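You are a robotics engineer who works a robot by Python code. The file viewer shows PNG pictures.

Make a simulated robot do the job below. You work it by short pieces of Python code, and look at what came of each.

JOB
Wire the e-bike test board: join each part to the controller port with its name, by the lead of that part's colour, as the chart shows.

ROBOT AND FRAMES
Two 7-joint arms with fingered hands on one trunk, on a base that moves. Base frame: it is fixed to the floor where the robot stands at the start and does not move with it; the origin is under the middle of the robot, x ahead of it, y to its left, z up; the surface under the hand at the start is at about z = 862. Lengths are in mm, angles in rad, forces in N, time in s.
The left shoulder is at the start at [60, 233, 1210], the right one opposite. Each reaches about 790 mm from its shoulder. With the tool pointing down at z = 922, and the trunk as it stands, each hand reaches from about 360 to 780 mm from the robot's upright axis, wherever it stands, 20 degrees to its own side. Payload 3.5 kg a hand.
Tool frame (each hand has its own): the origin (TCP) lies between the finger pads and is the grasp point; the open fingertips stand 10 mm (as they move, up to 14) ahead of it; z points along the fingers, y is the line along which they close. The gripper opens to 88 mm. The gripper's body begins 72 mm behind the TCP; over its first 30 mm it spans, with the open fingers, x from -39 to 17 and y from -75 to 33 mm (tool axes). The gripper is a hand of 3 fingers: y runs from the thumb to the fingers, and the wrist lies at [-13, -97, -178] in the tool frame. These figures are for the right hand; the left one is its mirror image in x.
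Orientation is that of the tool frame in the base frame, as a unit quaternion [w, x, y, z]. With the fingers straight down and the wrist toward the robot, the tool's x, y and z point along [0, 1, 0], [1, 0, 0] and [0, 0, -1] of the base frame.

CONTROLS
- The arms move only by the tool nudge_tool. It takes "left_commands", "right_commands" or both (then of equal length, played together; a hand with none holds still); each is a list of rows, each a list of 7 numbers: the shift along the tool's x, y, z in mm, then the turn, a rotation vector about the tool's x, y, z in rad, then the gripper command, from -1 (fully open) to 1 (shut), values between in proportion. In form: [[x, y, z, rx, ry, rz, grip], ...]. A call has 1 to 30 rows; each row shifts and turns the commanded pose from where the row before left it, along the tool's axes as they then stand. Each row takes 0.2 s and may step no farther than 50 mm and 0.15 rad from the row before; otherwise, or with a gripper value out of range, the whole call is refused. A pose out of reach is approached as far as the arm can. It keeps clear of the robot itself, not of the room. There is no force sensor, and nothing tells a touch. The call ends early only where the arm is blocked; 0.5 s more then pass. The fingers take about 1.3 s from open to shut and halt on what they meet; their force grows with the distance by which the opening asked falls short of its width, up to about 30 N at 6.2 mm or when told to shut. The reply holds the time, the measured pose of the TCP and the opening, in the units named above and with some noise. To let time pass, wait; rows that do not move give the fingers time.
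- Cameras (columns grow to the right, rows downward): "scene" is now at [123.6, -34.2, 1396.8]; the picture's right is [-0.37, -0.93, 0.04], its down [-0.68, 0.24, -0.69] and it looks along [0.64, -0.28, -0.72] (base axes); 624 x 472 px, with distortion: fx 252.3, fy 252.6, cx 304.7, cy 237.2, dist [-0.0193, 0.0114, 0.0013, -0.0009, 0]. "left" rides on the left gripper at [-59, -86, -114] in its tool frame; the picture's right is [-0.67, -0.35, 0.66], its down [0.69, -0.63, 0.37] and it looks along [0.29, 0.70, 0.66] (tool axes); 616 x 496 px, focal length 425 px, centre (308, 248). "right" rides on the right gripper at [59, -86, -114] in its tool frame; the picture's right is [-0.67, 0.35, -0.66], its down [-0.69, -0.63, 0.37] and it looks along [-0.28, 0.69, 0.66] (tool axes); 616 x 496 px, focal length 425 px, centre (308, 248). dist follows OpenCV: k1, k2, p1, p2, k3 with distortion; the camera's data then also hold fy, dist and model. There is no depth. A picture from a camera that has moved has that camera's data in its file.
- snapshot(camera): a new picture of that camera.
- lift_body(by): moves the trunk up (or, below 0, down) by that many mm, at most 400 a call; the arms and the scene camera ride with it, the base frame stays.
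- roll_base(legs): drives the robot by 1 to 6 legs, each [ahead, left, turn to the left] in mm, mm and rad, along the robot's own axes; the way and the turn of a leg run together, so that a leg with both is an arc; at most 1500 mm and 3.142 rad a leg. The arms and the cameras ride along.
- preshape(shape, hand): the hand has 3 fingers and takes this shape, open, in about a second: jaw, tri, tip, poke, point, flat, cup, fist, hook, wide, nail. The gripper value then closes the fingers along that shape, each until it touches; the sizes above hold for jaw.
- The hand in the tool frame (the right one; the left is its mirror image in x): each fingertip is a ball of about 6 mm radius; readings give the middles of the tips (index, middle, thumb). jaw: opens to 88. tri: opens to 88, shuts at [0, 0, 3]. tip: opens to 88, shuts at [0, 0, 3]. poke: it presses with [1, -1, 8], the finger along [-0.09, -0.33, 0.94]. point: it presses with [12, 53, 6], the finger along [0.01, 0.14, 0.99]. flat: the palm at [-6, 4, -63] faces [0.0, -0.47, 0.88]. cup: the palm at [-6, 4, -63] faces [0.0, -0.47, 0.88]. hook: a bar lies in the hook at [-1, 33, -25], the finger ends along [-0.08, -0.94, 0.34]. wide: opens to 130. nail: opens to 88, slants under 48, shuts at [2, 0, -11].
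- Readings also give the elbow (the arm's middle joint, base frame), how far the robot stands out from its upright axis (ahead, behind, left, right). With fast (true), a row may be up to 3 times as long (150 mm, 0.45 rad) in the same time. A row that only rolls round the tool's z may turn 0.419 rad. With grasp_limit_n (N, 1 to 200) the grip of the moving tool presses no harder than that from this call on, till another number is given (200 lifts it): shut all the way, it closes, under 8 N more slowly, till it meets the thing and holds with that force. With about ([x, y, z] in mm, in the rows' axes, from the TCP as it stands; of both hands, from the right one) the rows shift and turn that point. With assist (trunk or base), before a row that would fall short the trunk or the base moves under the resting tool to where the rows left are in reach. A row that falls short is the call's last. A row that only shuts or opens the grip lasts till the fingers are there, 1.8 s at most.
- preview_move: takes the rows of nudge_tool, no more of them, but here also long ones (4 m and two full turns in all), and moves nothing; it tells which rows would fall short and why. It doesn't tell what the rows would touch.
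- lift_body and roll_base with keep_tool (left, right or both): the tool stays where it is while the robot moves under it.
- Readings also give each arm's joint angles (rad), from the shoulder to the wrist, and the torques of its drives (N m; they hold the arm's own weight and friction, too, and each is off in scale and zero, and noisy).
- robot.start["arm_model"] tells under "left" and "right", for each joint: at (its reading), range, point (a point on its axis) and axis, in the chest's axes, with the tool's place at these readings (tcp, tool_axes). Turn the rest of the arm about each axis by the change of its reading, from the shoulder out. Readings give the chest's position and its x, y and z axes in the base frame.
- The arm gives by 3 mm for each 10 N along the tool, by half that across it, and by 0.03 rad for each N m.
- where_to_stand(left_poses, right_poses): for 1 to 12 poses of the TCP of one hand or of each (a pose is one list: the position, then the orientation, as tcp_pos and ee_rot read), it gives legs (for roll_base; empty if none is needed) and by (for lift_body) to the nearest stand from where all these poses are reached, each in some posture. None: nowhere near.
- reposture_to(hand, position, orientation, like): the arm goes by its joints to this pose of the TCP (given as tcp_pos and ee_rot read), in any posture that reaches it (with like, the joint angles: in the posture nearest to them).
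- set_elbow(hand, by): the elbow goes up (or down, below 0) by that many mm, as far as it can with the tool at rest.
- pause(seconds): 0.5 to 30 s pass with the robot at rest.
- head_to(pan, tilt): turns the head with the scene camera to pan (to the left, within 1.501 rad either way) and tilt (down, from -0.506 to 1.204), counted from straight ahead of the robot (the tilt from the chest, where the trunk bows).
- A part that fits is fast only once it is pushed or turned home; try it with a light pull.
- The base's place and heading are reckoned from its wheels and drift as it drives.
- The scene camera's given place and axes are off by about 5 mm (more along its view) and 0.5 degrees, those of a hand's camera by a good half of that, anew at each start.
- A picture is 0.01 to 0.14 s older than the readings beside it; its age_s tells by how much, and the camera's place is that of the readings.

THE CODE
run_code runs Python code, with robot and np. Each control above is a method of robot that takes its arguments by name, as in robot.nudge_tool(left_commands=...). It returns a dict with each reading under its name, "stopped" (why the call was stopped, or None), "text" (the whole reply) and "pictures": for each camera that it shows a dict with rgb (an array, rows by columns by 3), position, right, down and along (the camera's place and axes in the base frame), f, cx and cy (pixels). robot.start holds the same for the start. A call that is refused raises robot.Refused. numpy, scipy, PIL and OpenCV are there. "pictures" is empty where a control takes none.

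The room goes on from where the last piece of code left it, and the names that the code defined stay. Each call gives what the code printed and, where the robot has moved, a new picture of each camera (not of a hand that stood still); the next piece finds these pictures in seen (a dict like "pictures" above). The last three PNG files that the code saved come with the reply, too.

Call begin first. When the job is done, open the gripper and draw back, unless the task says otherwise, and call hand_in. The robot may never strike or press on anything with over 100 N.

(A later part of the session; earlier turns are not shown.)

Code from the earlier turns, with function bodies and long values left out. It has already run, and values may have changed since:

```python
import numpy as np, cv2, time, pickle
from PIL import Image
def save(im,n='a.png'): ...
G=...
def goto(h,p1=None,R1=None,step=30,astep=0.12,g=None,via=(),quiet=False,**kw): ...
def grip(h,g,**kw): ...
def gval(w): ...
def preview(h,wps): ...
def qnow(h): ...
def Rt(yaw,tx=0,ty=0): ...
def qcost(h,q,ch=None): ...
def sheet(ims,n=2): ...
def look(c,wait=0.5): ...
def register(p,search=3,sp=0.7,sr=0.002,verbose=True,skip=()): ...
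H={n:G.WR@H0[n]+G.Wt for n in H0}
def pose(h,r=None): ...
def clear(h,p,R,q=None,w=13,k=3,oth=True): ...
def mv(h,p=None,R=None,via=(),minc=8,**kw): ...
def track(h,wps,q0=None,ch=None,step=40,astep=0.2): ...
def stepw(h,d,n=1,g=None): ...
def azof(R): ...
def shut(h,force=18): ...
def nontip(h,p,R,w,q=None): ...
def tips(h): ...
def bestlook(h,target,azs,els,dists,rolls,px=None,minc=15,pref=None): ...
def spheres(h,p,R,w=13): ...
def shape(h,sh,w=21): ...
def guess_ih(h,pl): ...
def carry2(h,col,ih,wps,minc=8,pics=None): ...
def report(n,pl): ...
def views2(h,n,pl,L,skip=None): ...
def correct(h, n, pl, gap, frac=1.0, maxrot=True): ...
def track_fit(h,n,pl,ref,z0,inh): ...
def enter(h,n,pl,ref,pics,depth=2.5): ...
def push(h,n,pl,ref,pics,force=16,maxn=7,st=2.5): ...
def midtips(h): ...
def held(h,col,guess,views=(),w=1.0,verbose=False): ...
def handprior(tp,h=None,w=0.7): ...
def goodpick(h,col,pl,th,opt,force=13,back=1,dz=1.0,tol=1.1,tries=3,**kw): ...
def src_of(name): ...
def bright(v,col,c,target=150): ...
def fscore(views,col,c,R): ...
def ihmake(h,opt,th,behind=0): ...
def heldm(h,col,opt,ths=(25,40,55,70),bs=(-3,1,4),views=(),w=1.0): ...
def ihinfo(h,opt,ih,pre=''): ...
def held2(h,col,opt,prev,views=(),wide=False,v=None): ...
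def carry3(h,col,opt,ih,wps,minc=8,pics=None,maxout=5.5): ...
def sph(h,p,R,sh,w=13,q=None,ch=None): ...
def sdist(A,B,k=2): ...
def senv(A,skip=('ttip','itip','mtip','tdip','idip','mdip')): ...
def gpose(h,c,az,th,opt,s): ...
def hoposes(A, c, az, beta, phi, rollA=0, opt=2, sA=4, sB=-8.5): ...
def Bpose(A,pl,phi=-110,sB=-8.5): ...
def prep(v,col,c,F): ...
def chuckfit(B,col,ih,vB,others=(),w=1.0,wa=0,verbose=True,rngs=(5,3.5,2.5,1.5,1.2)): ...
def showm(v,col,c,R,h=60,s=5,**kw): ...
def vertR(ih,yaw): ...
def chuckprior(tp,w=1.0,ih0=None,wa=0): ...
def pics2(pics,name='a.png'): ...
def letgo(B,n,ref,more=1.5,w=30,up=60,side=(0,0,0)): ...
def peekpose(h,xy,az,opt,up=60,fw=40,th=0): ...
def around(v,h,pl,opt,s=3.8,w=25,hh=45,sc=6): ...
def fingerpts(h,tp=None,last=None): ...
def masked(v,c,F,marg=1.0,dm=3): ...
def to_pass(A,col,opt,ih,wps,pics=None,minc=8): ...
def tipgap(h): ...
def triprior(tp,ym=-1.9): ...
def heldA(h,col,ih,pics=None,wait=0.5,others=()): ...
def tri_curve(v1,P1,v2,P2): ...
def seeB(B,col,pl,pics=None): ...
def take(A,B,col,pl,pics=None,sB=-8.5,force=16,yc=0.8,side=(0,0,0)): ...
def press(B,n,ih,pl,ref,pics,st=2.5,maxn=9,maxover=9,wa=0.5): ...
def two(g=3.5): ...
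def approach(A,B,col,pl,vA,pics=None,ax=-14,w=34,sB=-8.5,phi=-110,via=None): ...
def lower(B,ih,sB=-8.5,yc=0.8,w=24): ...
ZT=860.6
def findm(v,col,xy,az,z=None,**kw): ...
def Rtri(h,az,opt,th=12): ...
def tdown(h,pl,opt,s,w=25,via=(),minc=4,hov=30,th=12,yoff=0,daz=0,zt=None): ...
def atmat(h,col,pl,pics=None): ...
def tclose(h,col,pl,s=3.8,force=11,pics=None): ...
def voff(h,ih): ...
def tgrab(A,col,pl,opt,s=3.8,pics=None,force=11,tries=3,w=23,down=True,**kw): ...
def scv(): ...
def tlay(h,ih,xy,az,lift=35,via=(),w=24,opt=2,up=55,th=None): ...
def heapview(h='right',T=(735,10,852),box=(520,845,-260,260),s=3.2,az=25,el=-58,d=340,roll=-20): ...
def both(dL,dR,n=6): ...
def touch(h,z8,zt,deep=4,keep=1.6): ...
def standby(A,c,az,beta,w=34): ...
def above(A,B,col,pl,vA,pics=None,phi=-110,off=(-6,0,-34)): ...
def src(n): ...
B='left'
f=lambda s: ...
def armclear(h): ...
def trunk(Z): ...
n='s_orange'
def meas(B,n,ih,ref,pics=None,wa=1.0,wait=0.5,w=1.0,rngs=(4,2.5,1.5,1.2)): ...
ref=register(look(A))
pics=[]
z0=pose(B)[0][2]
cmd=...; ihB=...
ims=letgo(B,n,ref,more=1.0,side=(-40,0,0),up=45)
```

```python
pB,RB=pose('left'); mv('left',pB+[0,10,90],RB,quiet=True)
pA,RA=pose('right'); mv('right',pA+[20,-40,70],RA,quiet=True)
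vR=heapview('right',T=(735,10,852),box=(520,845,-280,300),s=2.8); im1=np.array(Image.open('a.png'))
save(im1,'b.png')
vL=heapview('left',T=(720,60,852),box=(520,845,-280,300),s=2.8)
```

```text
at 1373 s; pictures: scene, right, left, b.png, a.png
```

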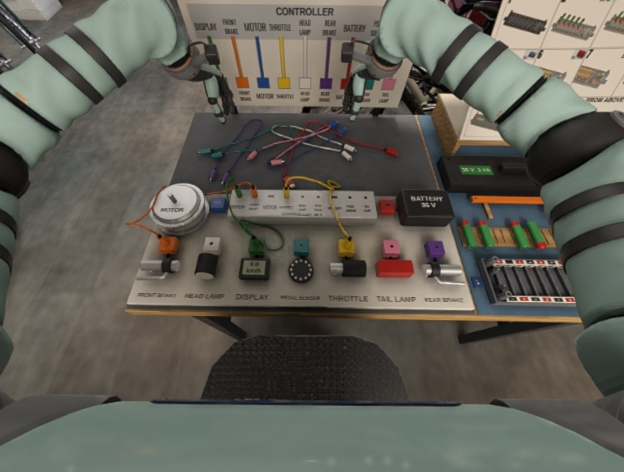

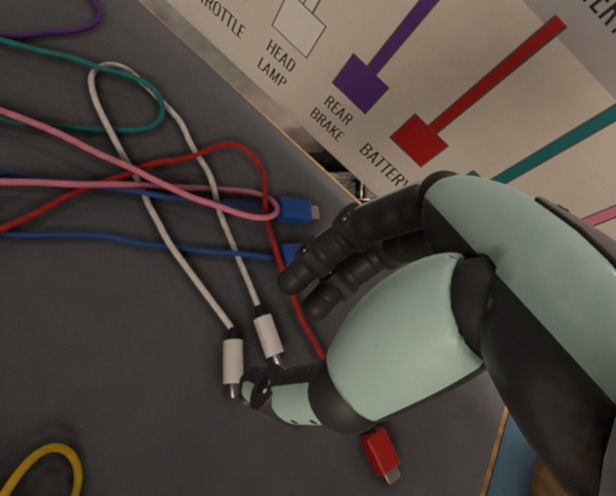

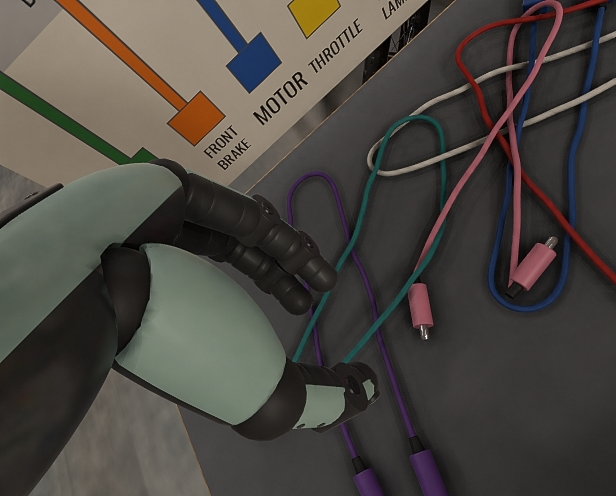

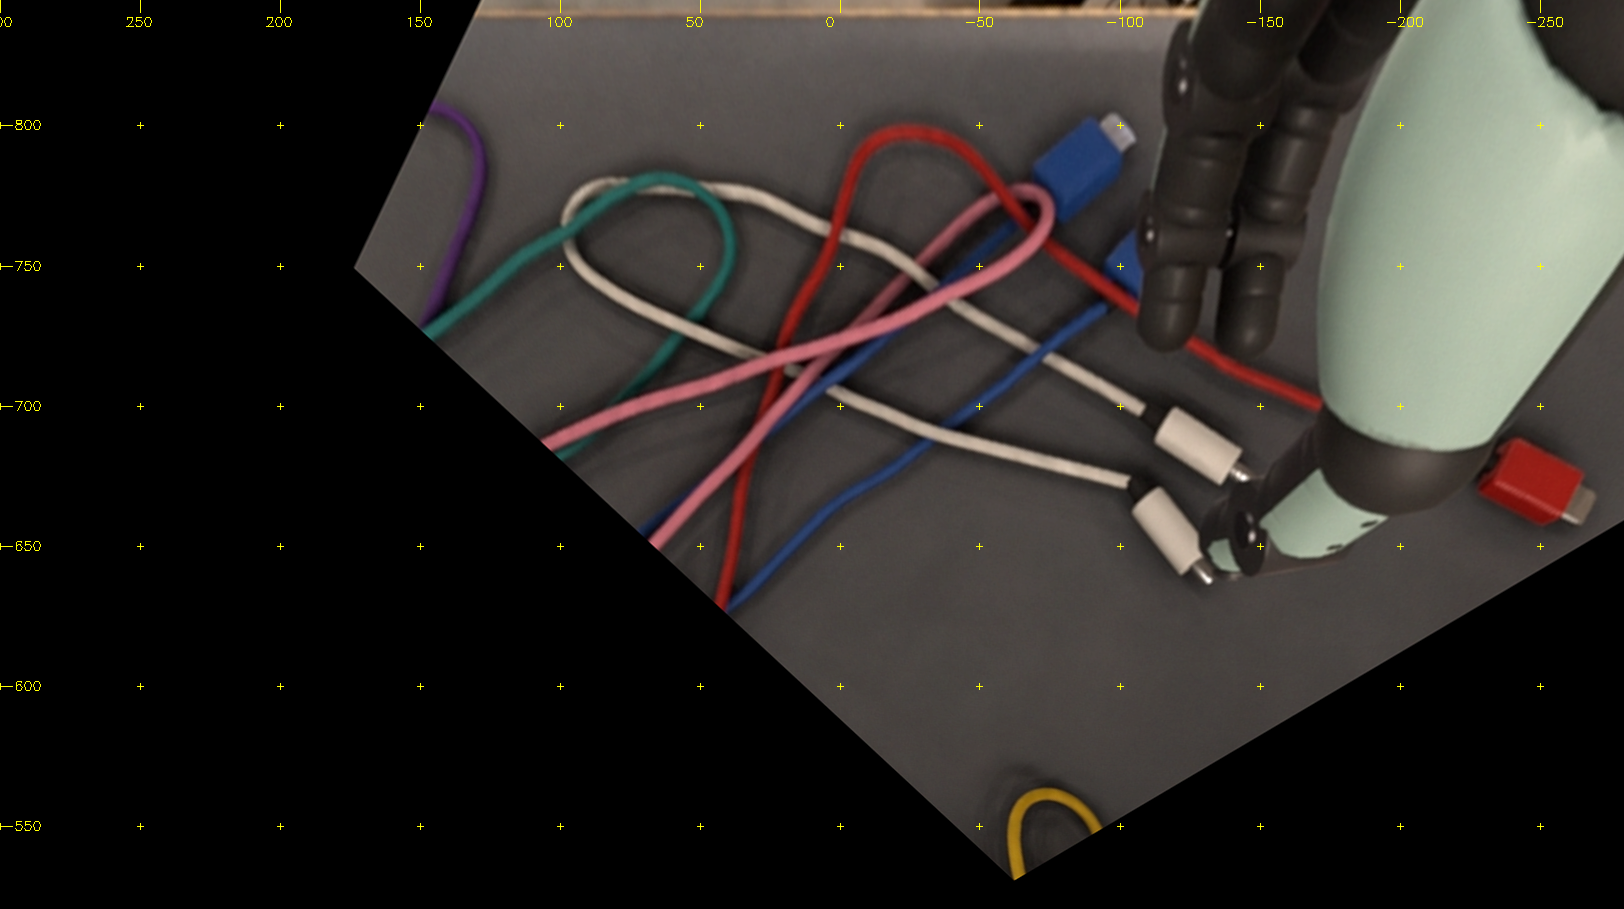

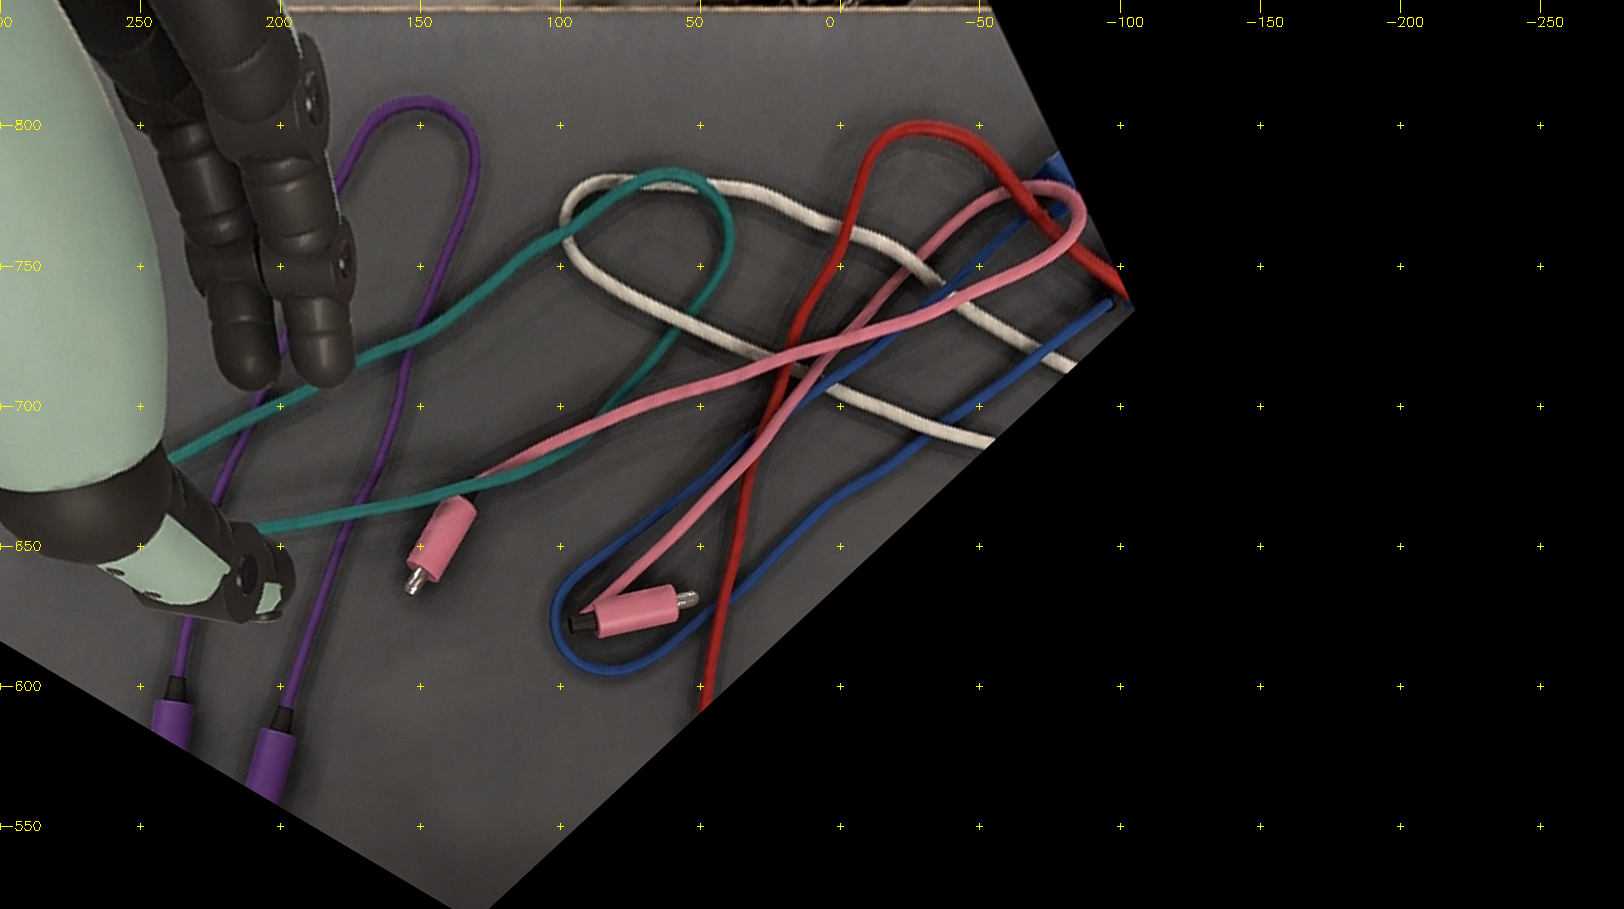

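```python
pL,RL=pose('left'); mv('left',pL+[-60,130,20],RL,quiet=True)
trunk(1120)
A='right';col='pink'
for th in(2,-10):
  for xy,az in(((650,143),155),((570,0),175),((590,-160),180),((690,-280),160),((720,-285),150)):
    R=Rtri(A,az,1,th); p=np.array([*xy,861.]); t=track(A,[(p+[0,0,60],R),(p,R)])
    print(th,xy,az,None if t is None else (round(qcost(A,t[-1]),2),np.round(t[-1],2),clear(A,p+[0,0,25],R,t[-1],k=1)), preview(A,[(p+[0,0,60],R),(p,R)])['text'][:22])
```

```text
trunk [  24.  -10. 1118.] (211.8, 'arm1', 'parts') (164.2, 'arm11', 'stand')
2 (650, 143) 155 None right hand would fall 
2 (570, 0) 175 (np.float64(0.45), array([ 1.24,  0.43, -0.75,  1.16,  1.89, -1.47, -0.32]), [(27.2, 'mtip', 'table')]) every row is in reach

2 (590, -160) 180 (np.float64(0.46), array([ 1.13,  0.64, -0.55,  1.07,  2.13, -1.78, -0.57]), [(27.2, 'mtip', 'table')]) every row is in reach

2 (690, -280) 160 None right hand would fall 
2 (720, -285) 150 None right hand would fall 
-10 (650, 143) 155 None every row is in reach

-10 (570, 0) 175 (np.float64(0.57), array([ 1.18,  0.52, -0.81,  1.38,  1.69, -1.26, -0.34]), [(26.6, 'itip', 'table')]) every row is in reach

-10 (590, -160) 180 (np.float64(0.65), array([ 1.03,  0.73, -0.56,  1.31,  2.  , -1.53, -0.69]), [(26.6, 'itip', 'table')]) every row is in reach

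-10 (690, -280) 160 (np.float64(1.18), array([ 1.23,  0.68, -0.46,  0.63,  1.94, -1.48, -0.94]), [(-27.1, 'wrist', 'stand')]) every row is in reach

-10 (720, -285) 150 (np.float64(2.77), array([ 1.36,  0.6 , -0.48,  0.36,  1.86, -1.33, -0.97]), [(-40.0, 'wrist', 'stand')]) every row is in reach
at 1377 s; pictures: scene, left
```

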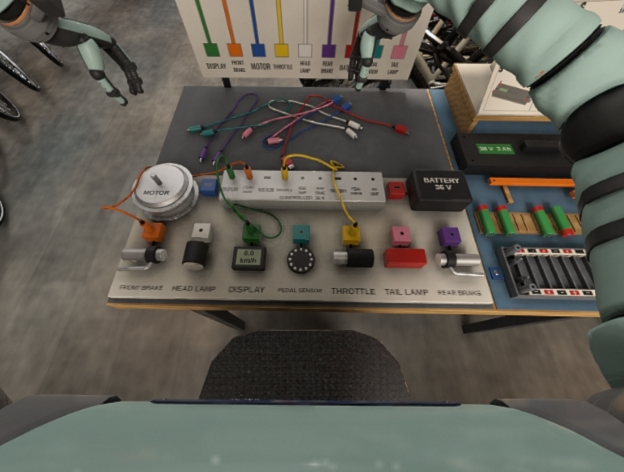

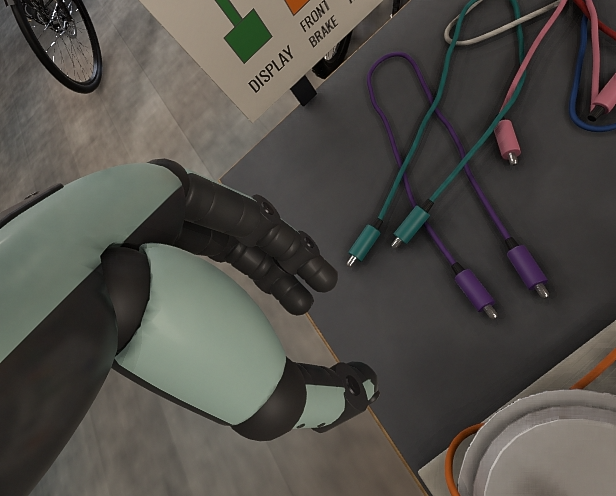

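```python
pR,RR=pose('right'); mv('right',pR+[-60,-120,0],RR,quiet=True)
A='left'
for th in(0,-10):
  for xy,az in(((650,143),155),((650,143),165),((650,143),175),((570,0),200),((600,-120),215),((620,-150),225)):
    R=Rtri(A,az,1,th); p=np.array([*xy,861.]); t=track(A,[(p+[0,0,60],R),(p,R)])
    print(th,xy,az,None if t is None else (round(qcost(A,t[-1]),2),np.round(t[-1],2),clear(A,p+[0,0,25],R,t[-1],k=1)), preview(A,[(p+[0,0,60],R),(p,R)])['text'][:22])
```

```text
0 (650, 143) 155 None left hand would fall s
0 (650, 143) 165 None left hand would fall s
0 (650, 143) 175 None left hand would fall s
0 (570, 0) 200 (np.float64(0.53), array([ 1.19,  0.52, -0.8 ,  1.37,  1.66, -1.32, -0.01]), [(25.4, 'arm8', 'axle')]) every row is in reach

0 (600, -120) 215 (np.float64(0.18), array([ 1.43,  0.22, -0.99,  1.  ,  1.42, -1.11,  0.31]), [(27.3, 'ttip', 'table')]) every row is in reach

0 (620, -150) 225 (np.float64(1.11), array([ 1.53,  0.08, -1.06,  0.76,  1.36, -1.03,  0.46]), [(27.3, 'ttip', 'table')]) every row is in reach

-10 (650, 143) 155 None left hand would fall s
-10 (650, 143) 165 (np.float64(2.56), array([ 1.4 ,  0.42, -0.42,  0.39,  2.05, -1.87, -1.22]), [(26.6, 'itip', 'table')]) every row is in reach

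-10 (650, 143) 175 (np.float64(0.96), array([ 1.26,  0.51, -0.47,  0.73,  2.01, -1.71, -0.99]), [(26.6, 'itip', 'table')]) every row is in reach

-10 (570, 0) 200 (np.float64(0.63), array([ 1.15,  0.57, -0.84,  1.52,  1.45, -1.21,  0.03]), [(22.9, 'arm5', 'rel_s_orange')]) every row is in reach

-10 (600, -120) 215 (np.float64(0.09), array([ 1.42,  0.25, -1.07,  1.14,  1.2 , -1.09,  0.45]), [(26.6, 'itip', 'table')]) every row is in reach

-10 (620, -150) 225 (np.float64(0.65), array([ 1.53,  0.11, -1.15,  0.89,  1.15, -1.05,  0.63]), [(26.6, 'itip', 'table')]) every row is in reach
at 1378 s; pictures: scene, right
```

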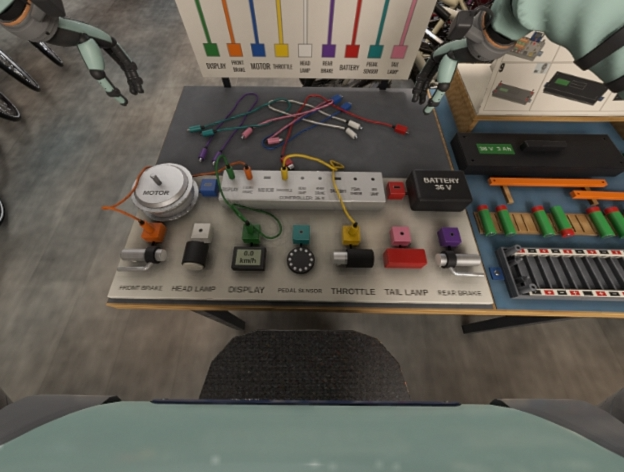

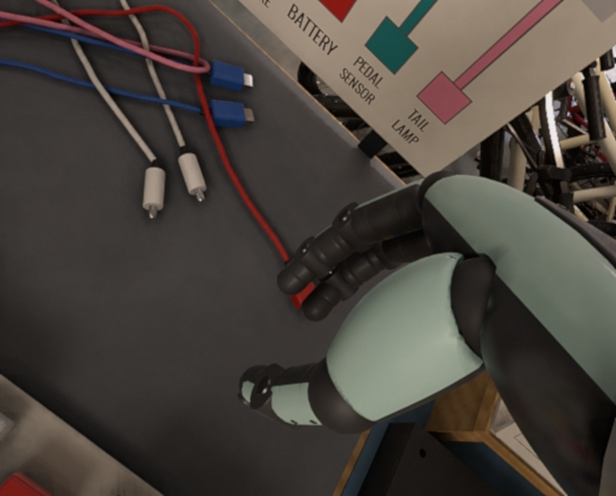

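```python
p,R=peekpose(A,(650,143),195,1,up=70,fw=35,th=-10); mv(A,p,R,quiet=True); print(qnow(A),armclear(A))
v=look(A); pl,vv=findm(v,col,(648,143),155)
save(sheet([around(vv,A,pl,1,w=24,hh=70,sc=5),showm(vv,col,*pl,h=70,s=5)]),'a.png')
```

```text
[ 1.37  0.62 -0.6   0.87  1.9  -1.54 -0.58] (86.9, 'arm7', 'axle')
pink at [649.26 143.67 858.2 ] az 149.9 sc [95, 95, 95, 95]
at 1382 s; pictures: scene, left, a.png
```

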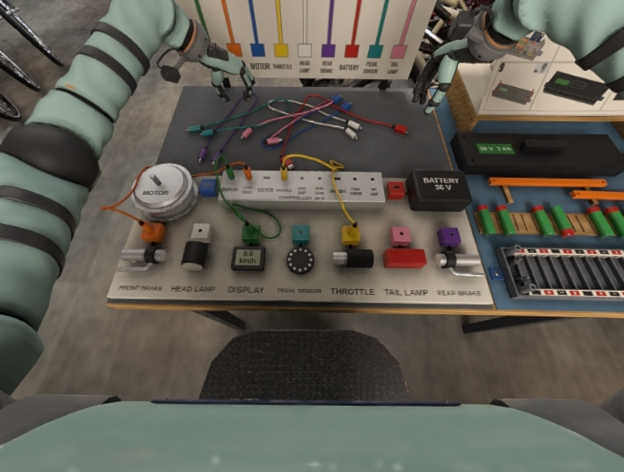

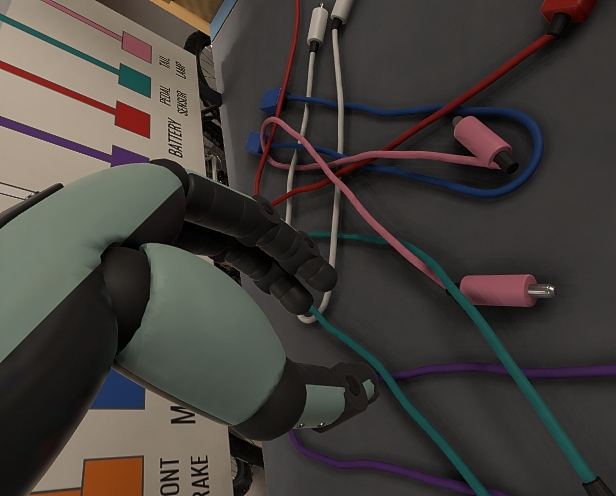

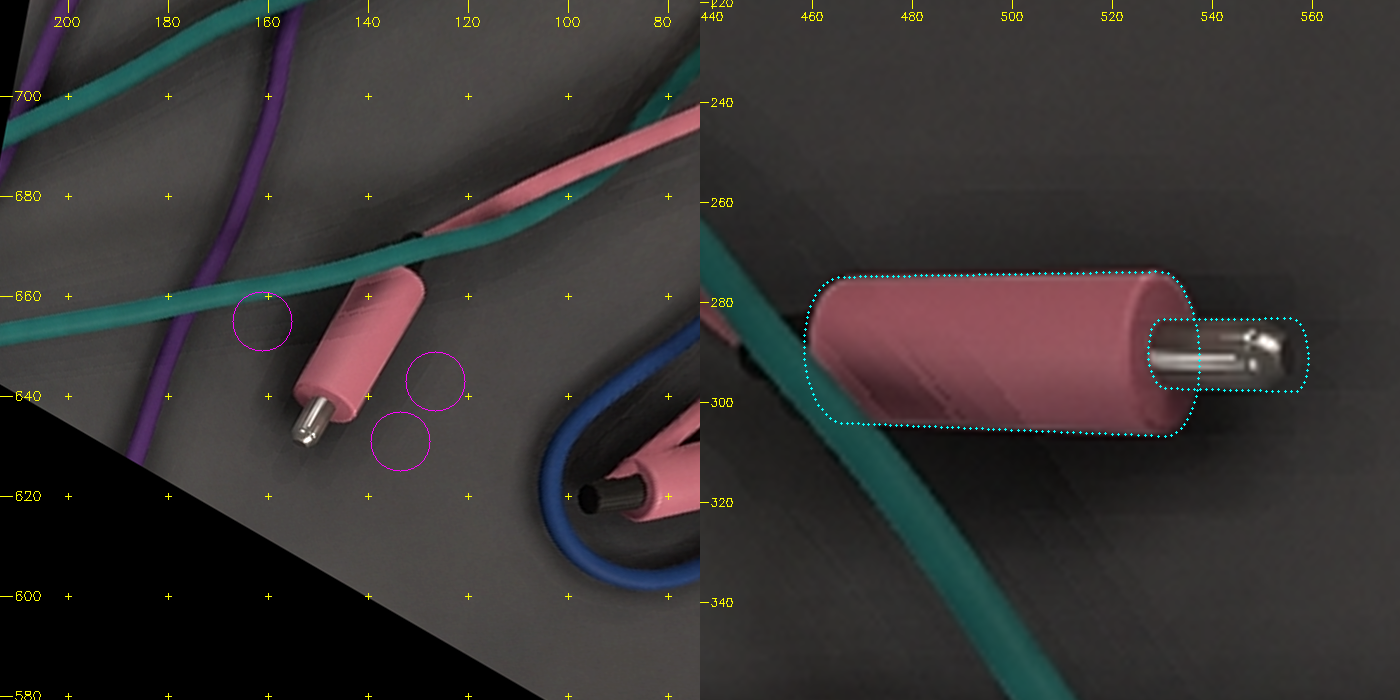

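```python
p,R=peekpose(A,(650,238),100,2,up=70,fw=35); mv(A,p,R,quiet=True); print(qnow(A),armclear(A))
v=look(A); pl,vv=findm(v,'teal',(648,238),100)
save(sheet([around(vv,A,pl,2,w=22,hh=70,sc=5),showm(vv,'teal',*pl,h=70,s=5)]),'a.png')
```

```text
[ 1.16  0.99 -0.73  1.52  1.31 -1.58  1.31] (110.8, 'arm11', 'axle')
teal at [649.07 237.98 858.25] az 101.4 sc [109, 109, 109, 109]
at 1386 s; pictures: scene, left, a.png
```

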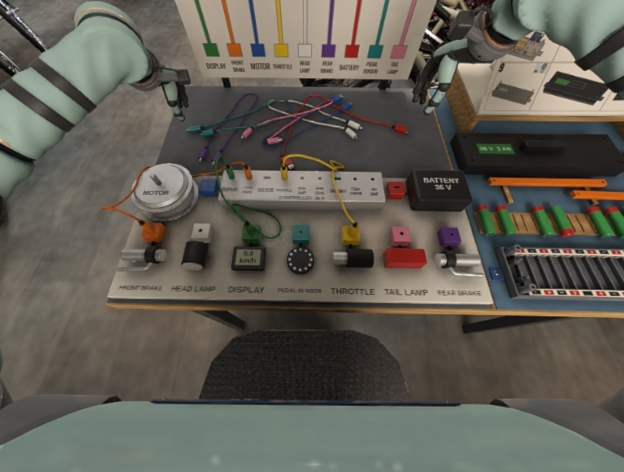

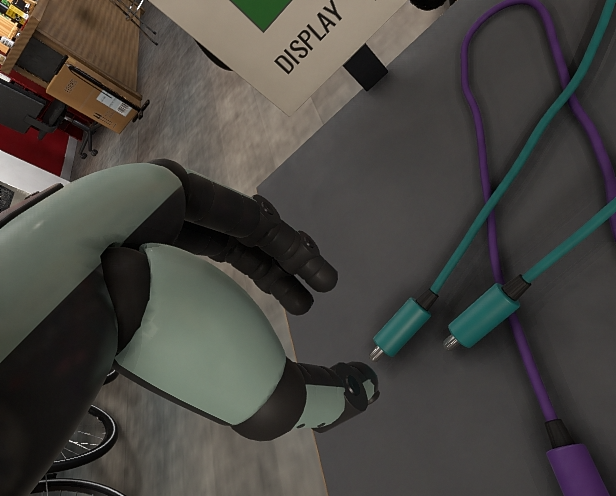

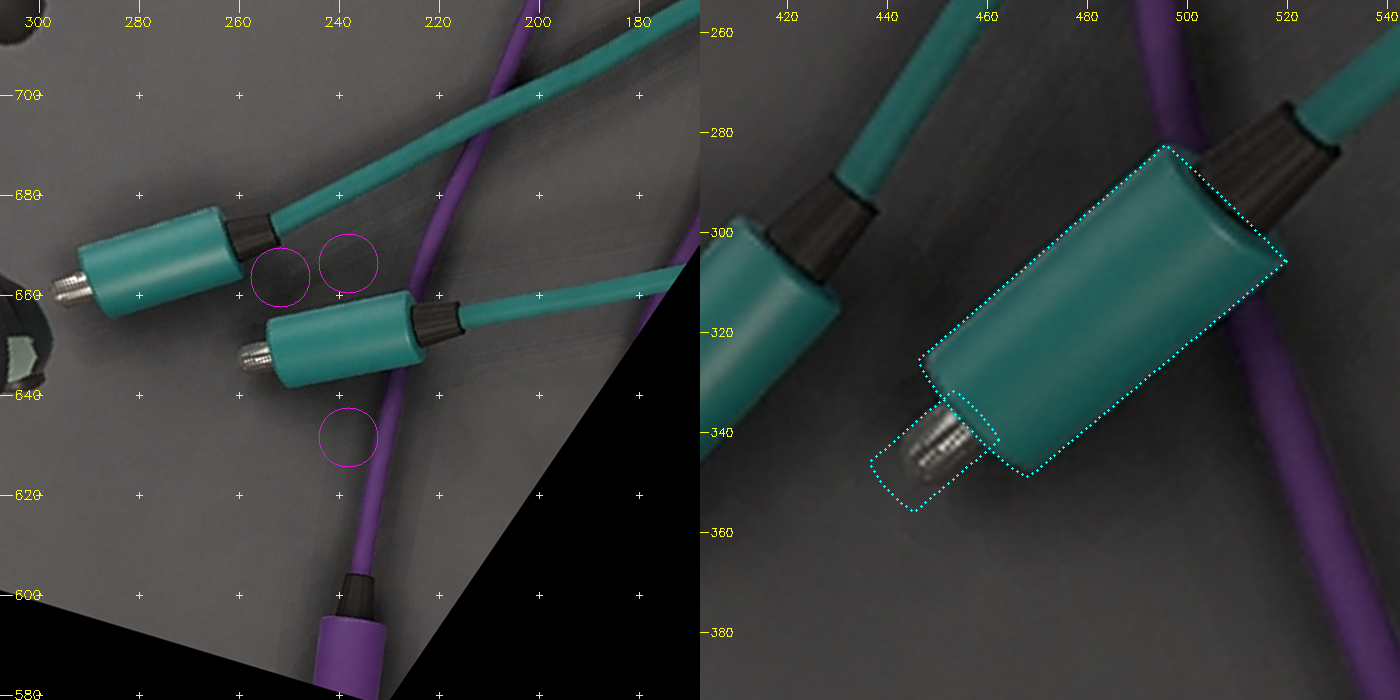

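```python
pics=[]
ih,q,v=tgrab(A,'teal',(pl[0]+[1,0,0],pl[1]),2,s=4,pics=pics,th=2,w=20,minc=2,tries=1)
save(sheet(pics),'a.png')
```

```text
touch at 859.4 over 2.7 now 862.0
   down err [-0.77 -0.34  1.28] [ 1.11  0.86 -0.81  1.47  1.1  -1.5   1.4 ]
   at mat: c [-2.37 -2.67  2.3 ] skew -4.1 s 2.3 sc 61
   at mat: c [-4.95 -1.15  2.21] skew -4.9 s 4.9 sc 68
width 4.6 [[-6.8, 6.3, 3.7], [8.4, 7.5, 2.6], [0.0, -14.4, 2.4]]
   in A [-4.8 -3.5  1.7] [0.98, 0.0, 0.18] sc 76 gap 21.3 mid -3.8
   closed at z 860.7 offs [-1.9  0.7  0.3] w 4.3 i [-6.8  6.3  3.7] m [8.4 7.5 2.6] t [  0.  -14.4   2.4]
at 1400 s; pictures: scene, left, a.png
```

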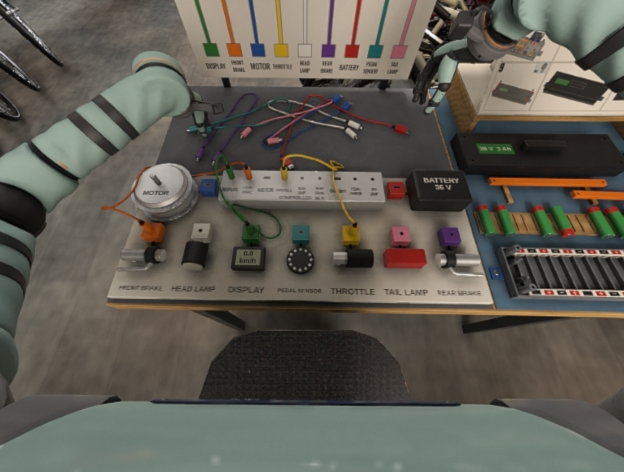

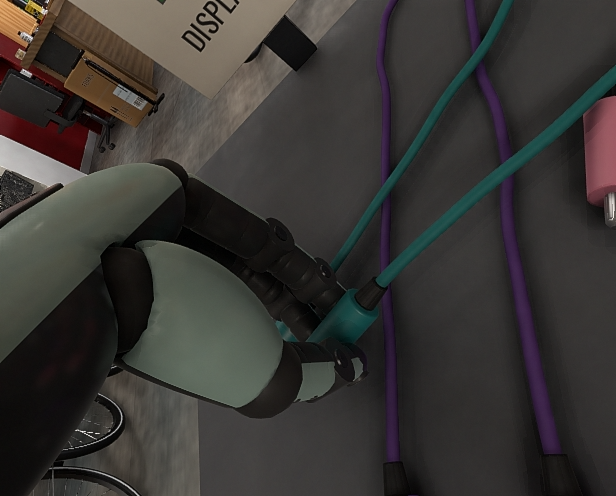

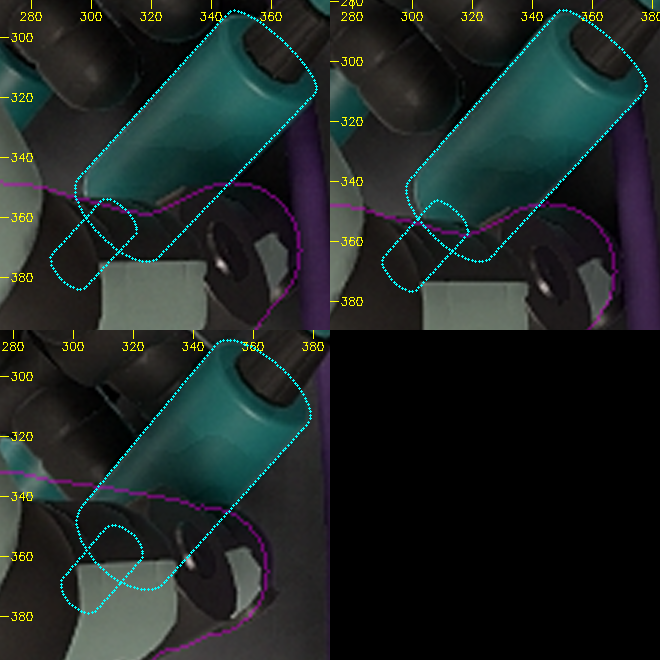

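```python
Rm=Rtri(A,125,2,5)
pl=tlay(A,ih,(580,128),148,lift=38,via=[([608,200,905],Rm)],w=24,opt=2,up=70,th=2)
p,R=peekpose(A,(650,143),195,1,up=70,fw=35,th=-10); mv(A,p,R,via=[([620,140,960],Rt(-20))],quiet=True); print(qnow(A),armclear(A))
v=look(A); pl,vv=findm(v,'pink',(648,143),155)
save(sheet([around(vv,A,pl,1,w=24,hh=80,sc=5)]),'a.png')
```

```text
carried [19.8 -3.6]
[ 1.41  0.68 -0.77  0.89  2.01 -1.46 -0.6 ] (99.0, 'arm7', 'axle')
pink at [659.1  142.88 858.16] az 152.4 sc [112, 112, 112, 112]
at 1414 s; pictures: scene, left, a.png
```

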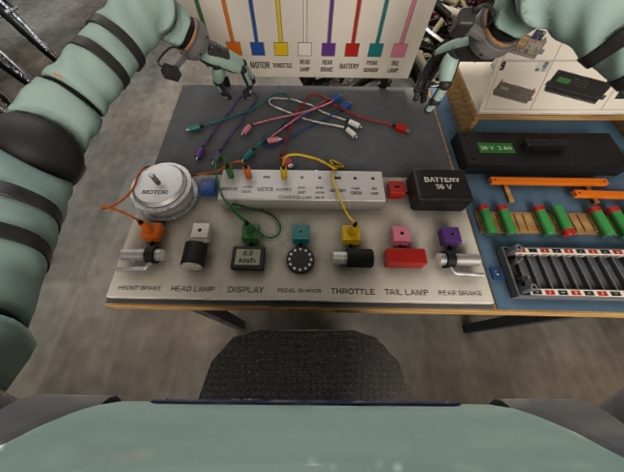

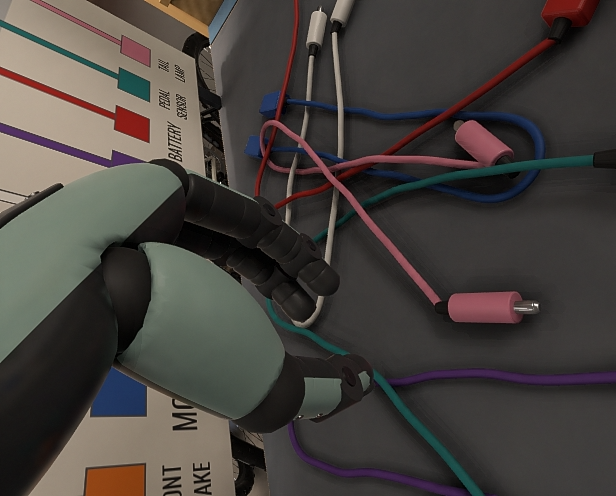

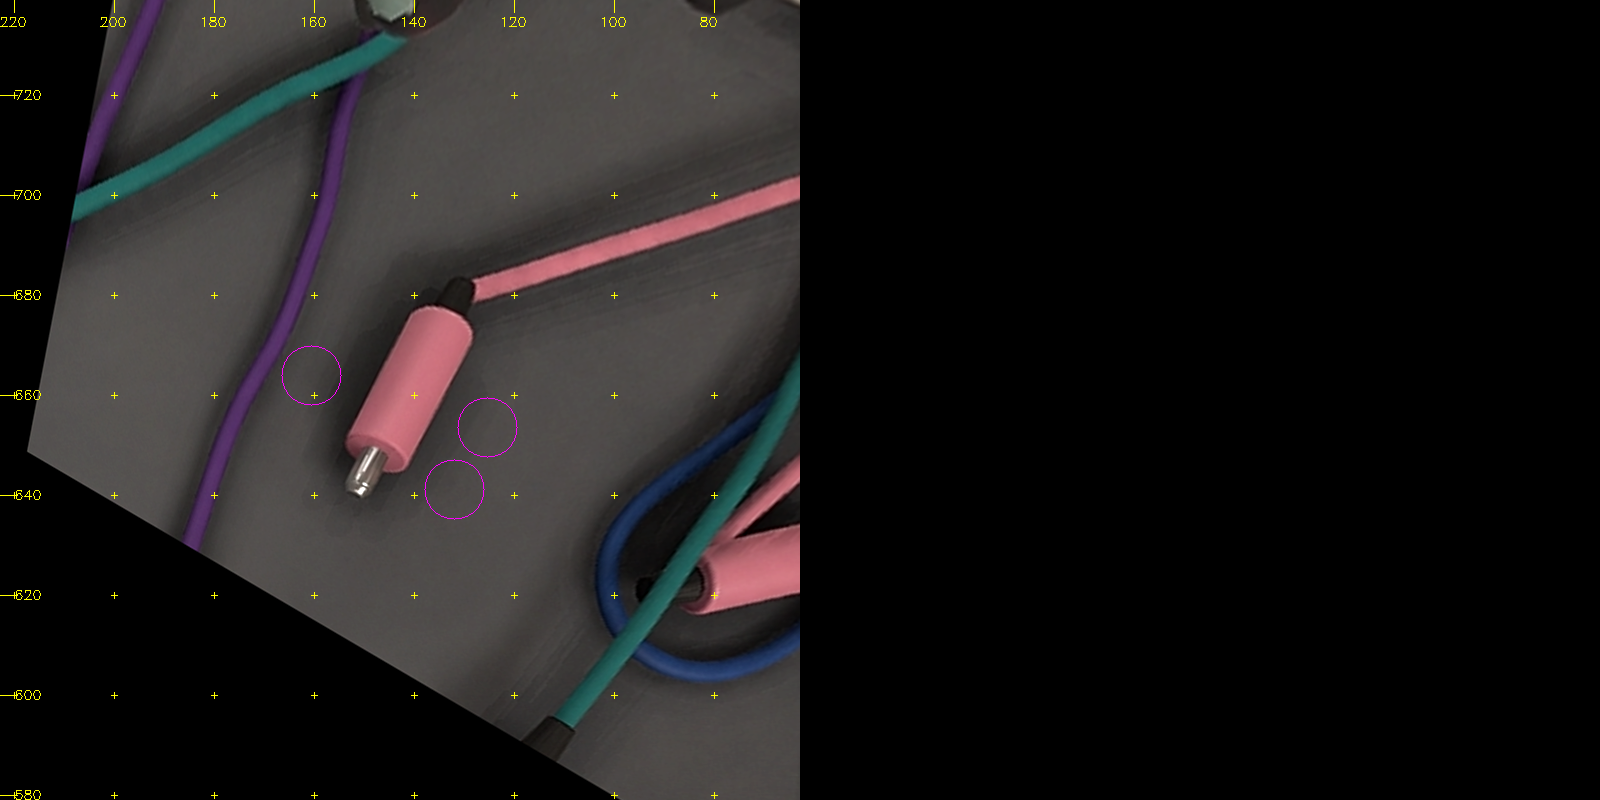

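```python
col='pink'
for th,az in((-10,175),(-10,180),(-14,175),(-14,180)):
    R=Rtri(A,az,1,th); p=np.array([*pl[0][:2],861.]); t=track(A,[(p+[0,0,30],R),(p,R)])
    print(th,az,None if t is None else (round(qcost(A,t[-1]),2),np.round(t[-1],2),clear(A,p+[0,0,25],R,t[-1],k=1)), preview(A,[(p+[0,0,30],R),(p,R)])['text'][:22])
tdown(A,pl,1,s=1,w=27,th=-12,daz=25,minc=2)
shut(A,9)
v=register(look(A),verbose=False)
pl2,vv=findm(v,col,pose(A)[0][:2],168); print(pl2[0],azof(pl2[1]),pose(A)[0])
save(showm(vv,col,*pl2,h=70,s=5),'a.png')
```

```text
-10 175 (np.float64(1.14), array([ 1.33,  0.52, -0.62,  0.62,  2.13, -1.65, -1.07]), [(26.6, 'itip', 'table')]) every row is in reach

-10 180 (np.float64(0.79), array([ 1.29,  0.57, -0.64,  0.75,  2.09, -1.55, -0.97]), [(26.6, 'itip', 'table')]) every row is in reach

-14 175 (np.float64(0.83), array([ 1.27,  0.57, -0.61,  0.76,  2.11, -1.57, -1.09]), [(26.3, 'itip', 'table')]) every row is in reach

-14 180 (np.float64(0.58), array([ 1.24,  0.61, -0.64,  0.87,  2.06, -1.47, -1.  ]), [(26.3, 'itip', 'table')]) every row is in reach

   touch at 861.4 over 4.0 now 861.4
   down err [0.5  0.25 0.1 ] [ 1.28  0.6  -0.67  0.8   2.12 -1.54 -1.01]
width 9.2 [[-7.9, 6.2, 3.3], [7.5, 9.8, 3.2], [1.4, -12.9, 1.9]]
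pink at [657.94 147.52 858.3 ] az 164.2 sc [37, 37, 37, 37]
[657.94 147.52 858.3 ] 164.15424671682078 [656.63 144.25 859.7 ]
at 1422 s; pictures: scene, left, a.png
```

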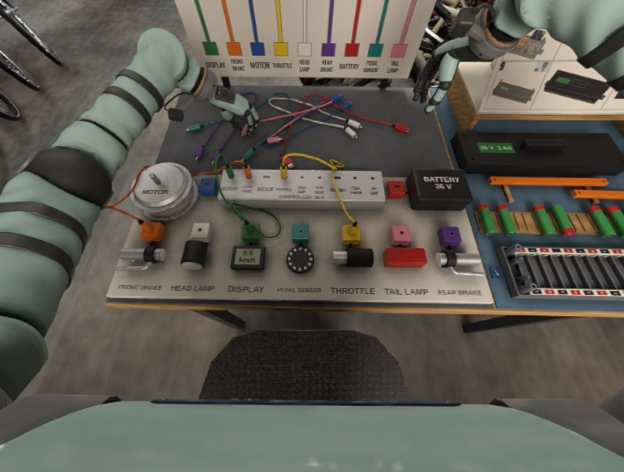

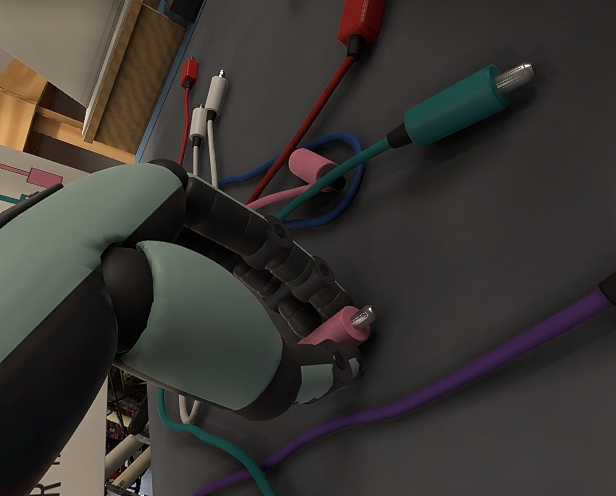

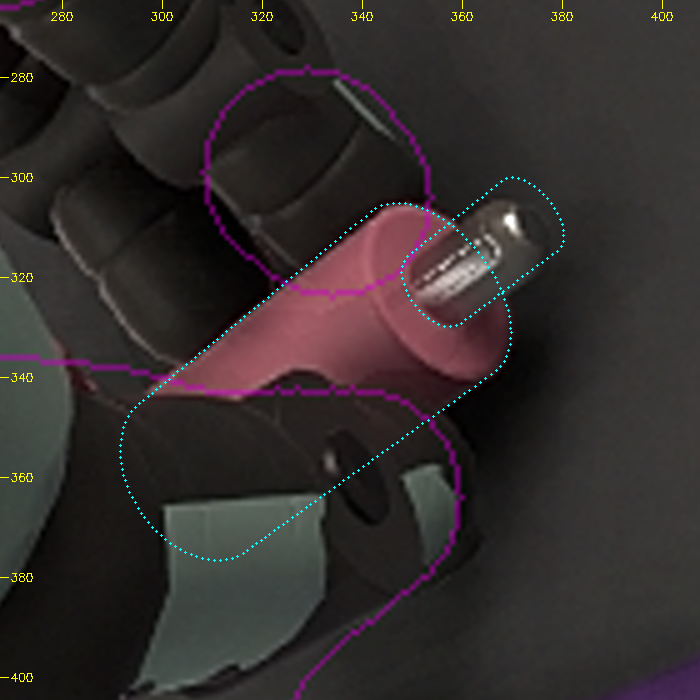

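```python
shut(A,11); p,R=pose(A); ih=(R.T@(pl2[0]-p),R.T@pl2[1])
goto(A,p+[-5,-3,45],R,step=10,quiet=True); print(tipgap(A))
mv(A,[595,50,925],Rtri(A,205,1,-8),step=15,astep=0.08,quiet=True); print(tipgap(A))
mv(A,[580,-60,925],Rtri(A,225,1,-8),step=15,astep=0.08,quiet=True); print(tipgap(A),qnow(A))
save(scv(),'a.png')
```

```text
width 6.5 [[-8.6, 5.4, 2.7], [7.7, 8.5, 2.2], [1.1, -13.5, 3.2]]
(np.float64(20.150000000000002), np.float64(-2.725))
(np.float64(19.0), np.float64(-3.0))
(np.float64(20.9), np.float64(-2.8500000000000005)) [ 1.45  0.5  -1.03  1.52  1.28 -1.37  0.85]
at 1429 s; pictures: scene, left, a.png
```

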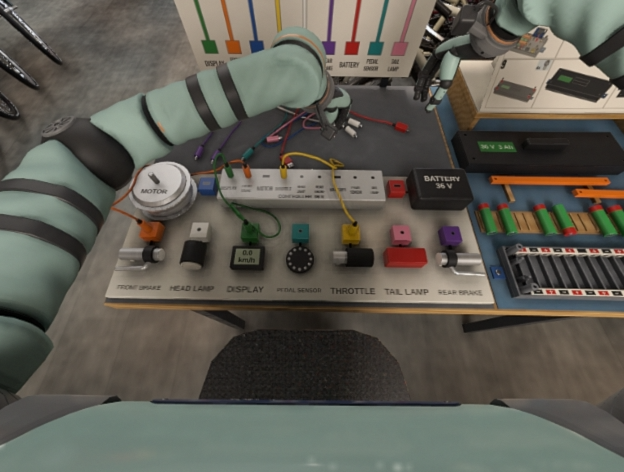

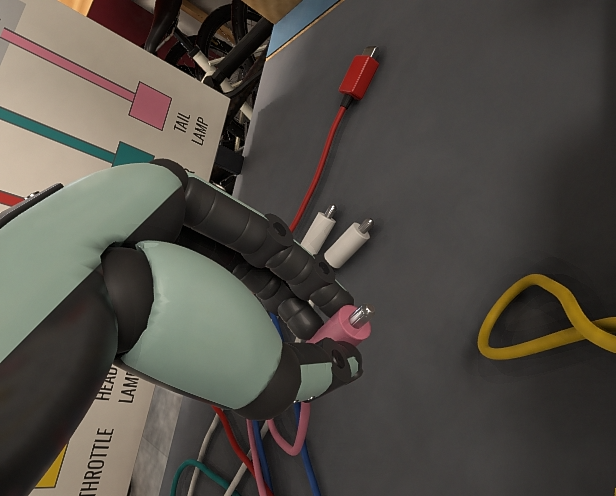

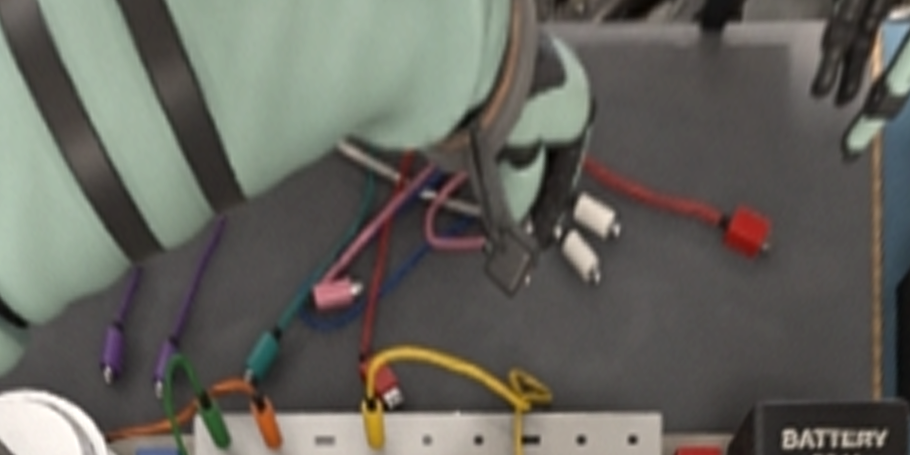

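```python
R=Rtri(A,235,1,-12); pn=np.array([595,-170,ZT+2.2])
mv(A,pn+[0,0,45],R,step=15,astep=0.08,quiet=True); print(tipgap(A),qnow(A))
mv(A,pn+[0,0,8],R,step=10,quiet=True,minc=2); goto(A,pn,R,step=4,quiet=True); grip(A,gval(26)); goto(A,pn+[0,0,70],R,step=10,quiet=True)
mv(A,[590,200,1010],Rt(-50),via=[([590,-60,1000],R)],quiet=True)
A='right'
p,R=peekpose(A,(595,-170),-125,2,up=70,fw=35); mv(A,p,R,quiet=True); print(qnow(A),armclear(A))
v=look(A); pl,vv=findm(v,'pink',(595,-170),-135)
save(sheet([around(vv,A,pl,2,w=24,hh=80,sc=4),scv()]),'a.png')
```

```text
(np.float64(19.799999999999997), np.float64(-2.3)) [ 1.6   0.09 -1.1   1.05  1.09 -1.38  1.03]
[ 1.49  0.96 -1.21  1.81  1.59 -2.05  2.44] (158.8, 'arm11', 'bat')
pink at [ 595.  -170.   858.3] az -135.0 sc [0, 0, 0, 0]
at 1443 s; pictures: scene, right, left, a.png
```

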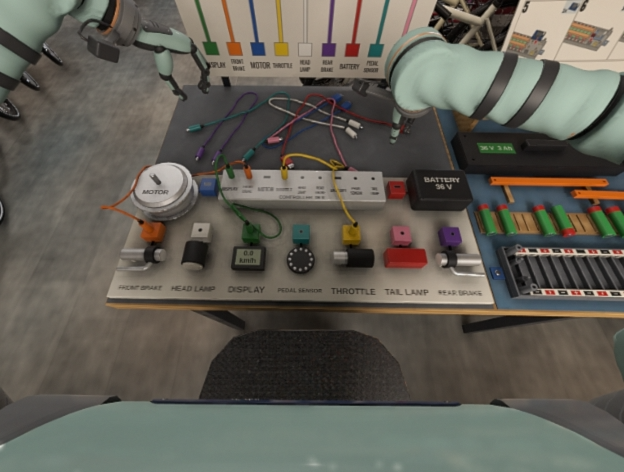

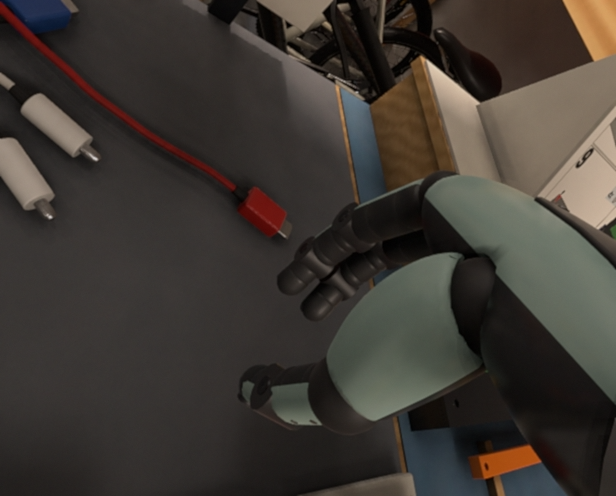

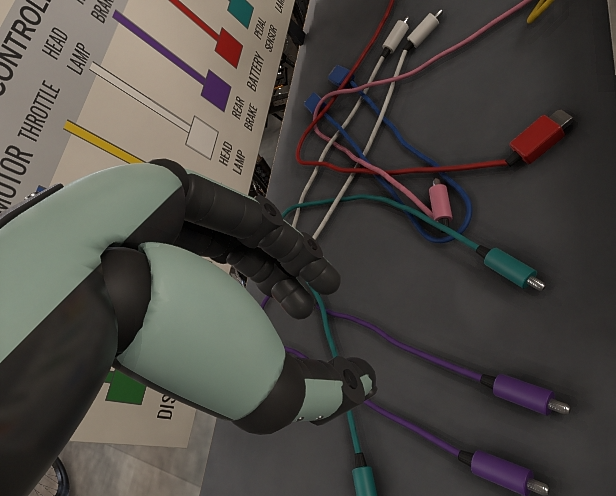

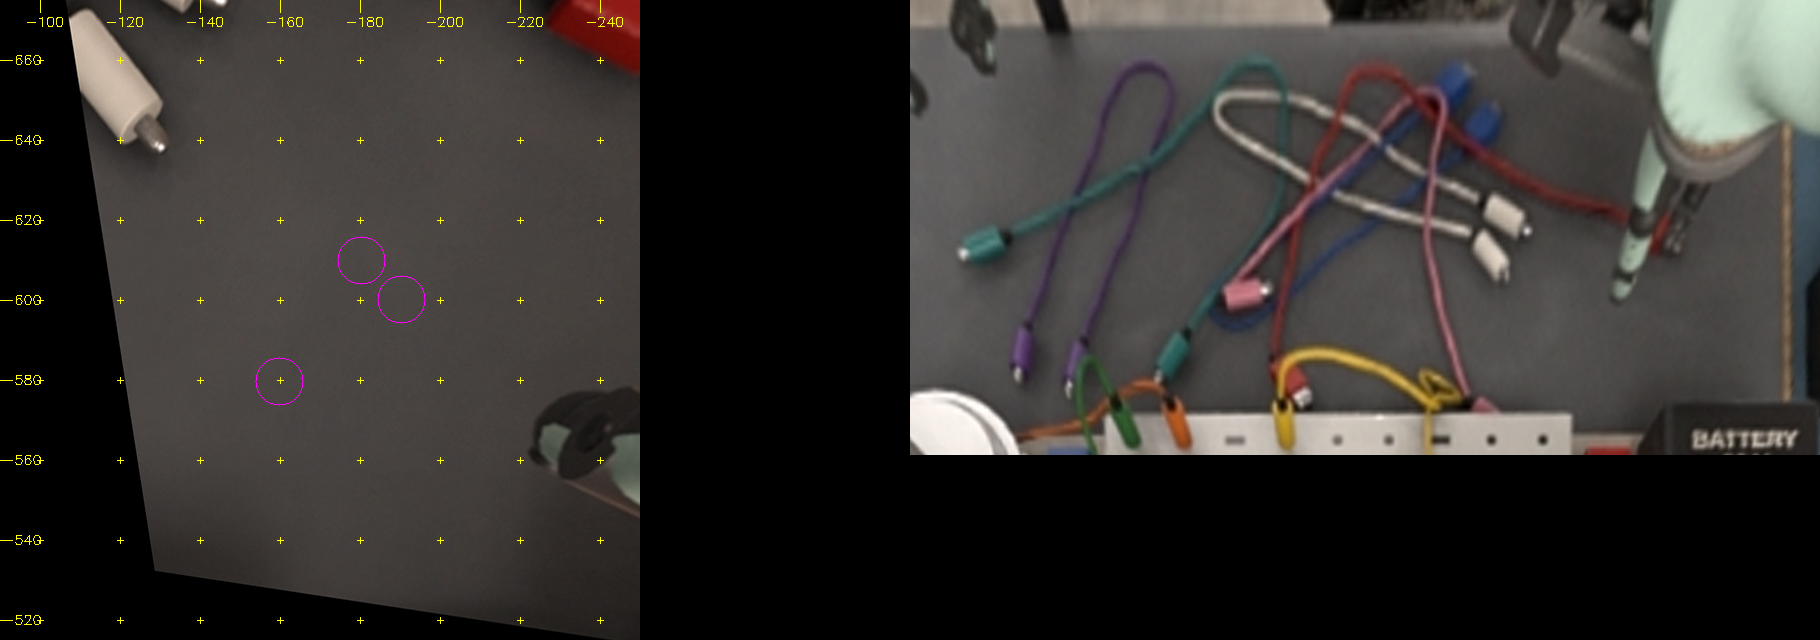

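```python
trunk(1160)
p,R=peekpose(A,(535,-105),-60,2,up=95,fw=35); mv(A,p,R,quiet=True); print(qnow(A),armclear(A))
v=look(A); pl,vv=findm(v,'pink',(527,-110),-125)
save(sheet([around(vv,A,pl,2,w=24,hh=80,sc=4),showm(vv,col,*pl,h=64,s=5)]),'a.png')
```

```text
trunk [  10.  -10. 1160.] (178.2, 'arm10', 'axle') (160.8, 'arm12', 'bat')
[ 1.25  0.99 -1.05  1.81  1.42 -1.24  0.96] (175.6, 'arm10', 'bat')
pink at [ 527.82 -115.93  858.35] az -129.7 sc [103, 103, 103, 103]
at 1447 s; pictures: scene, right, a.png
```

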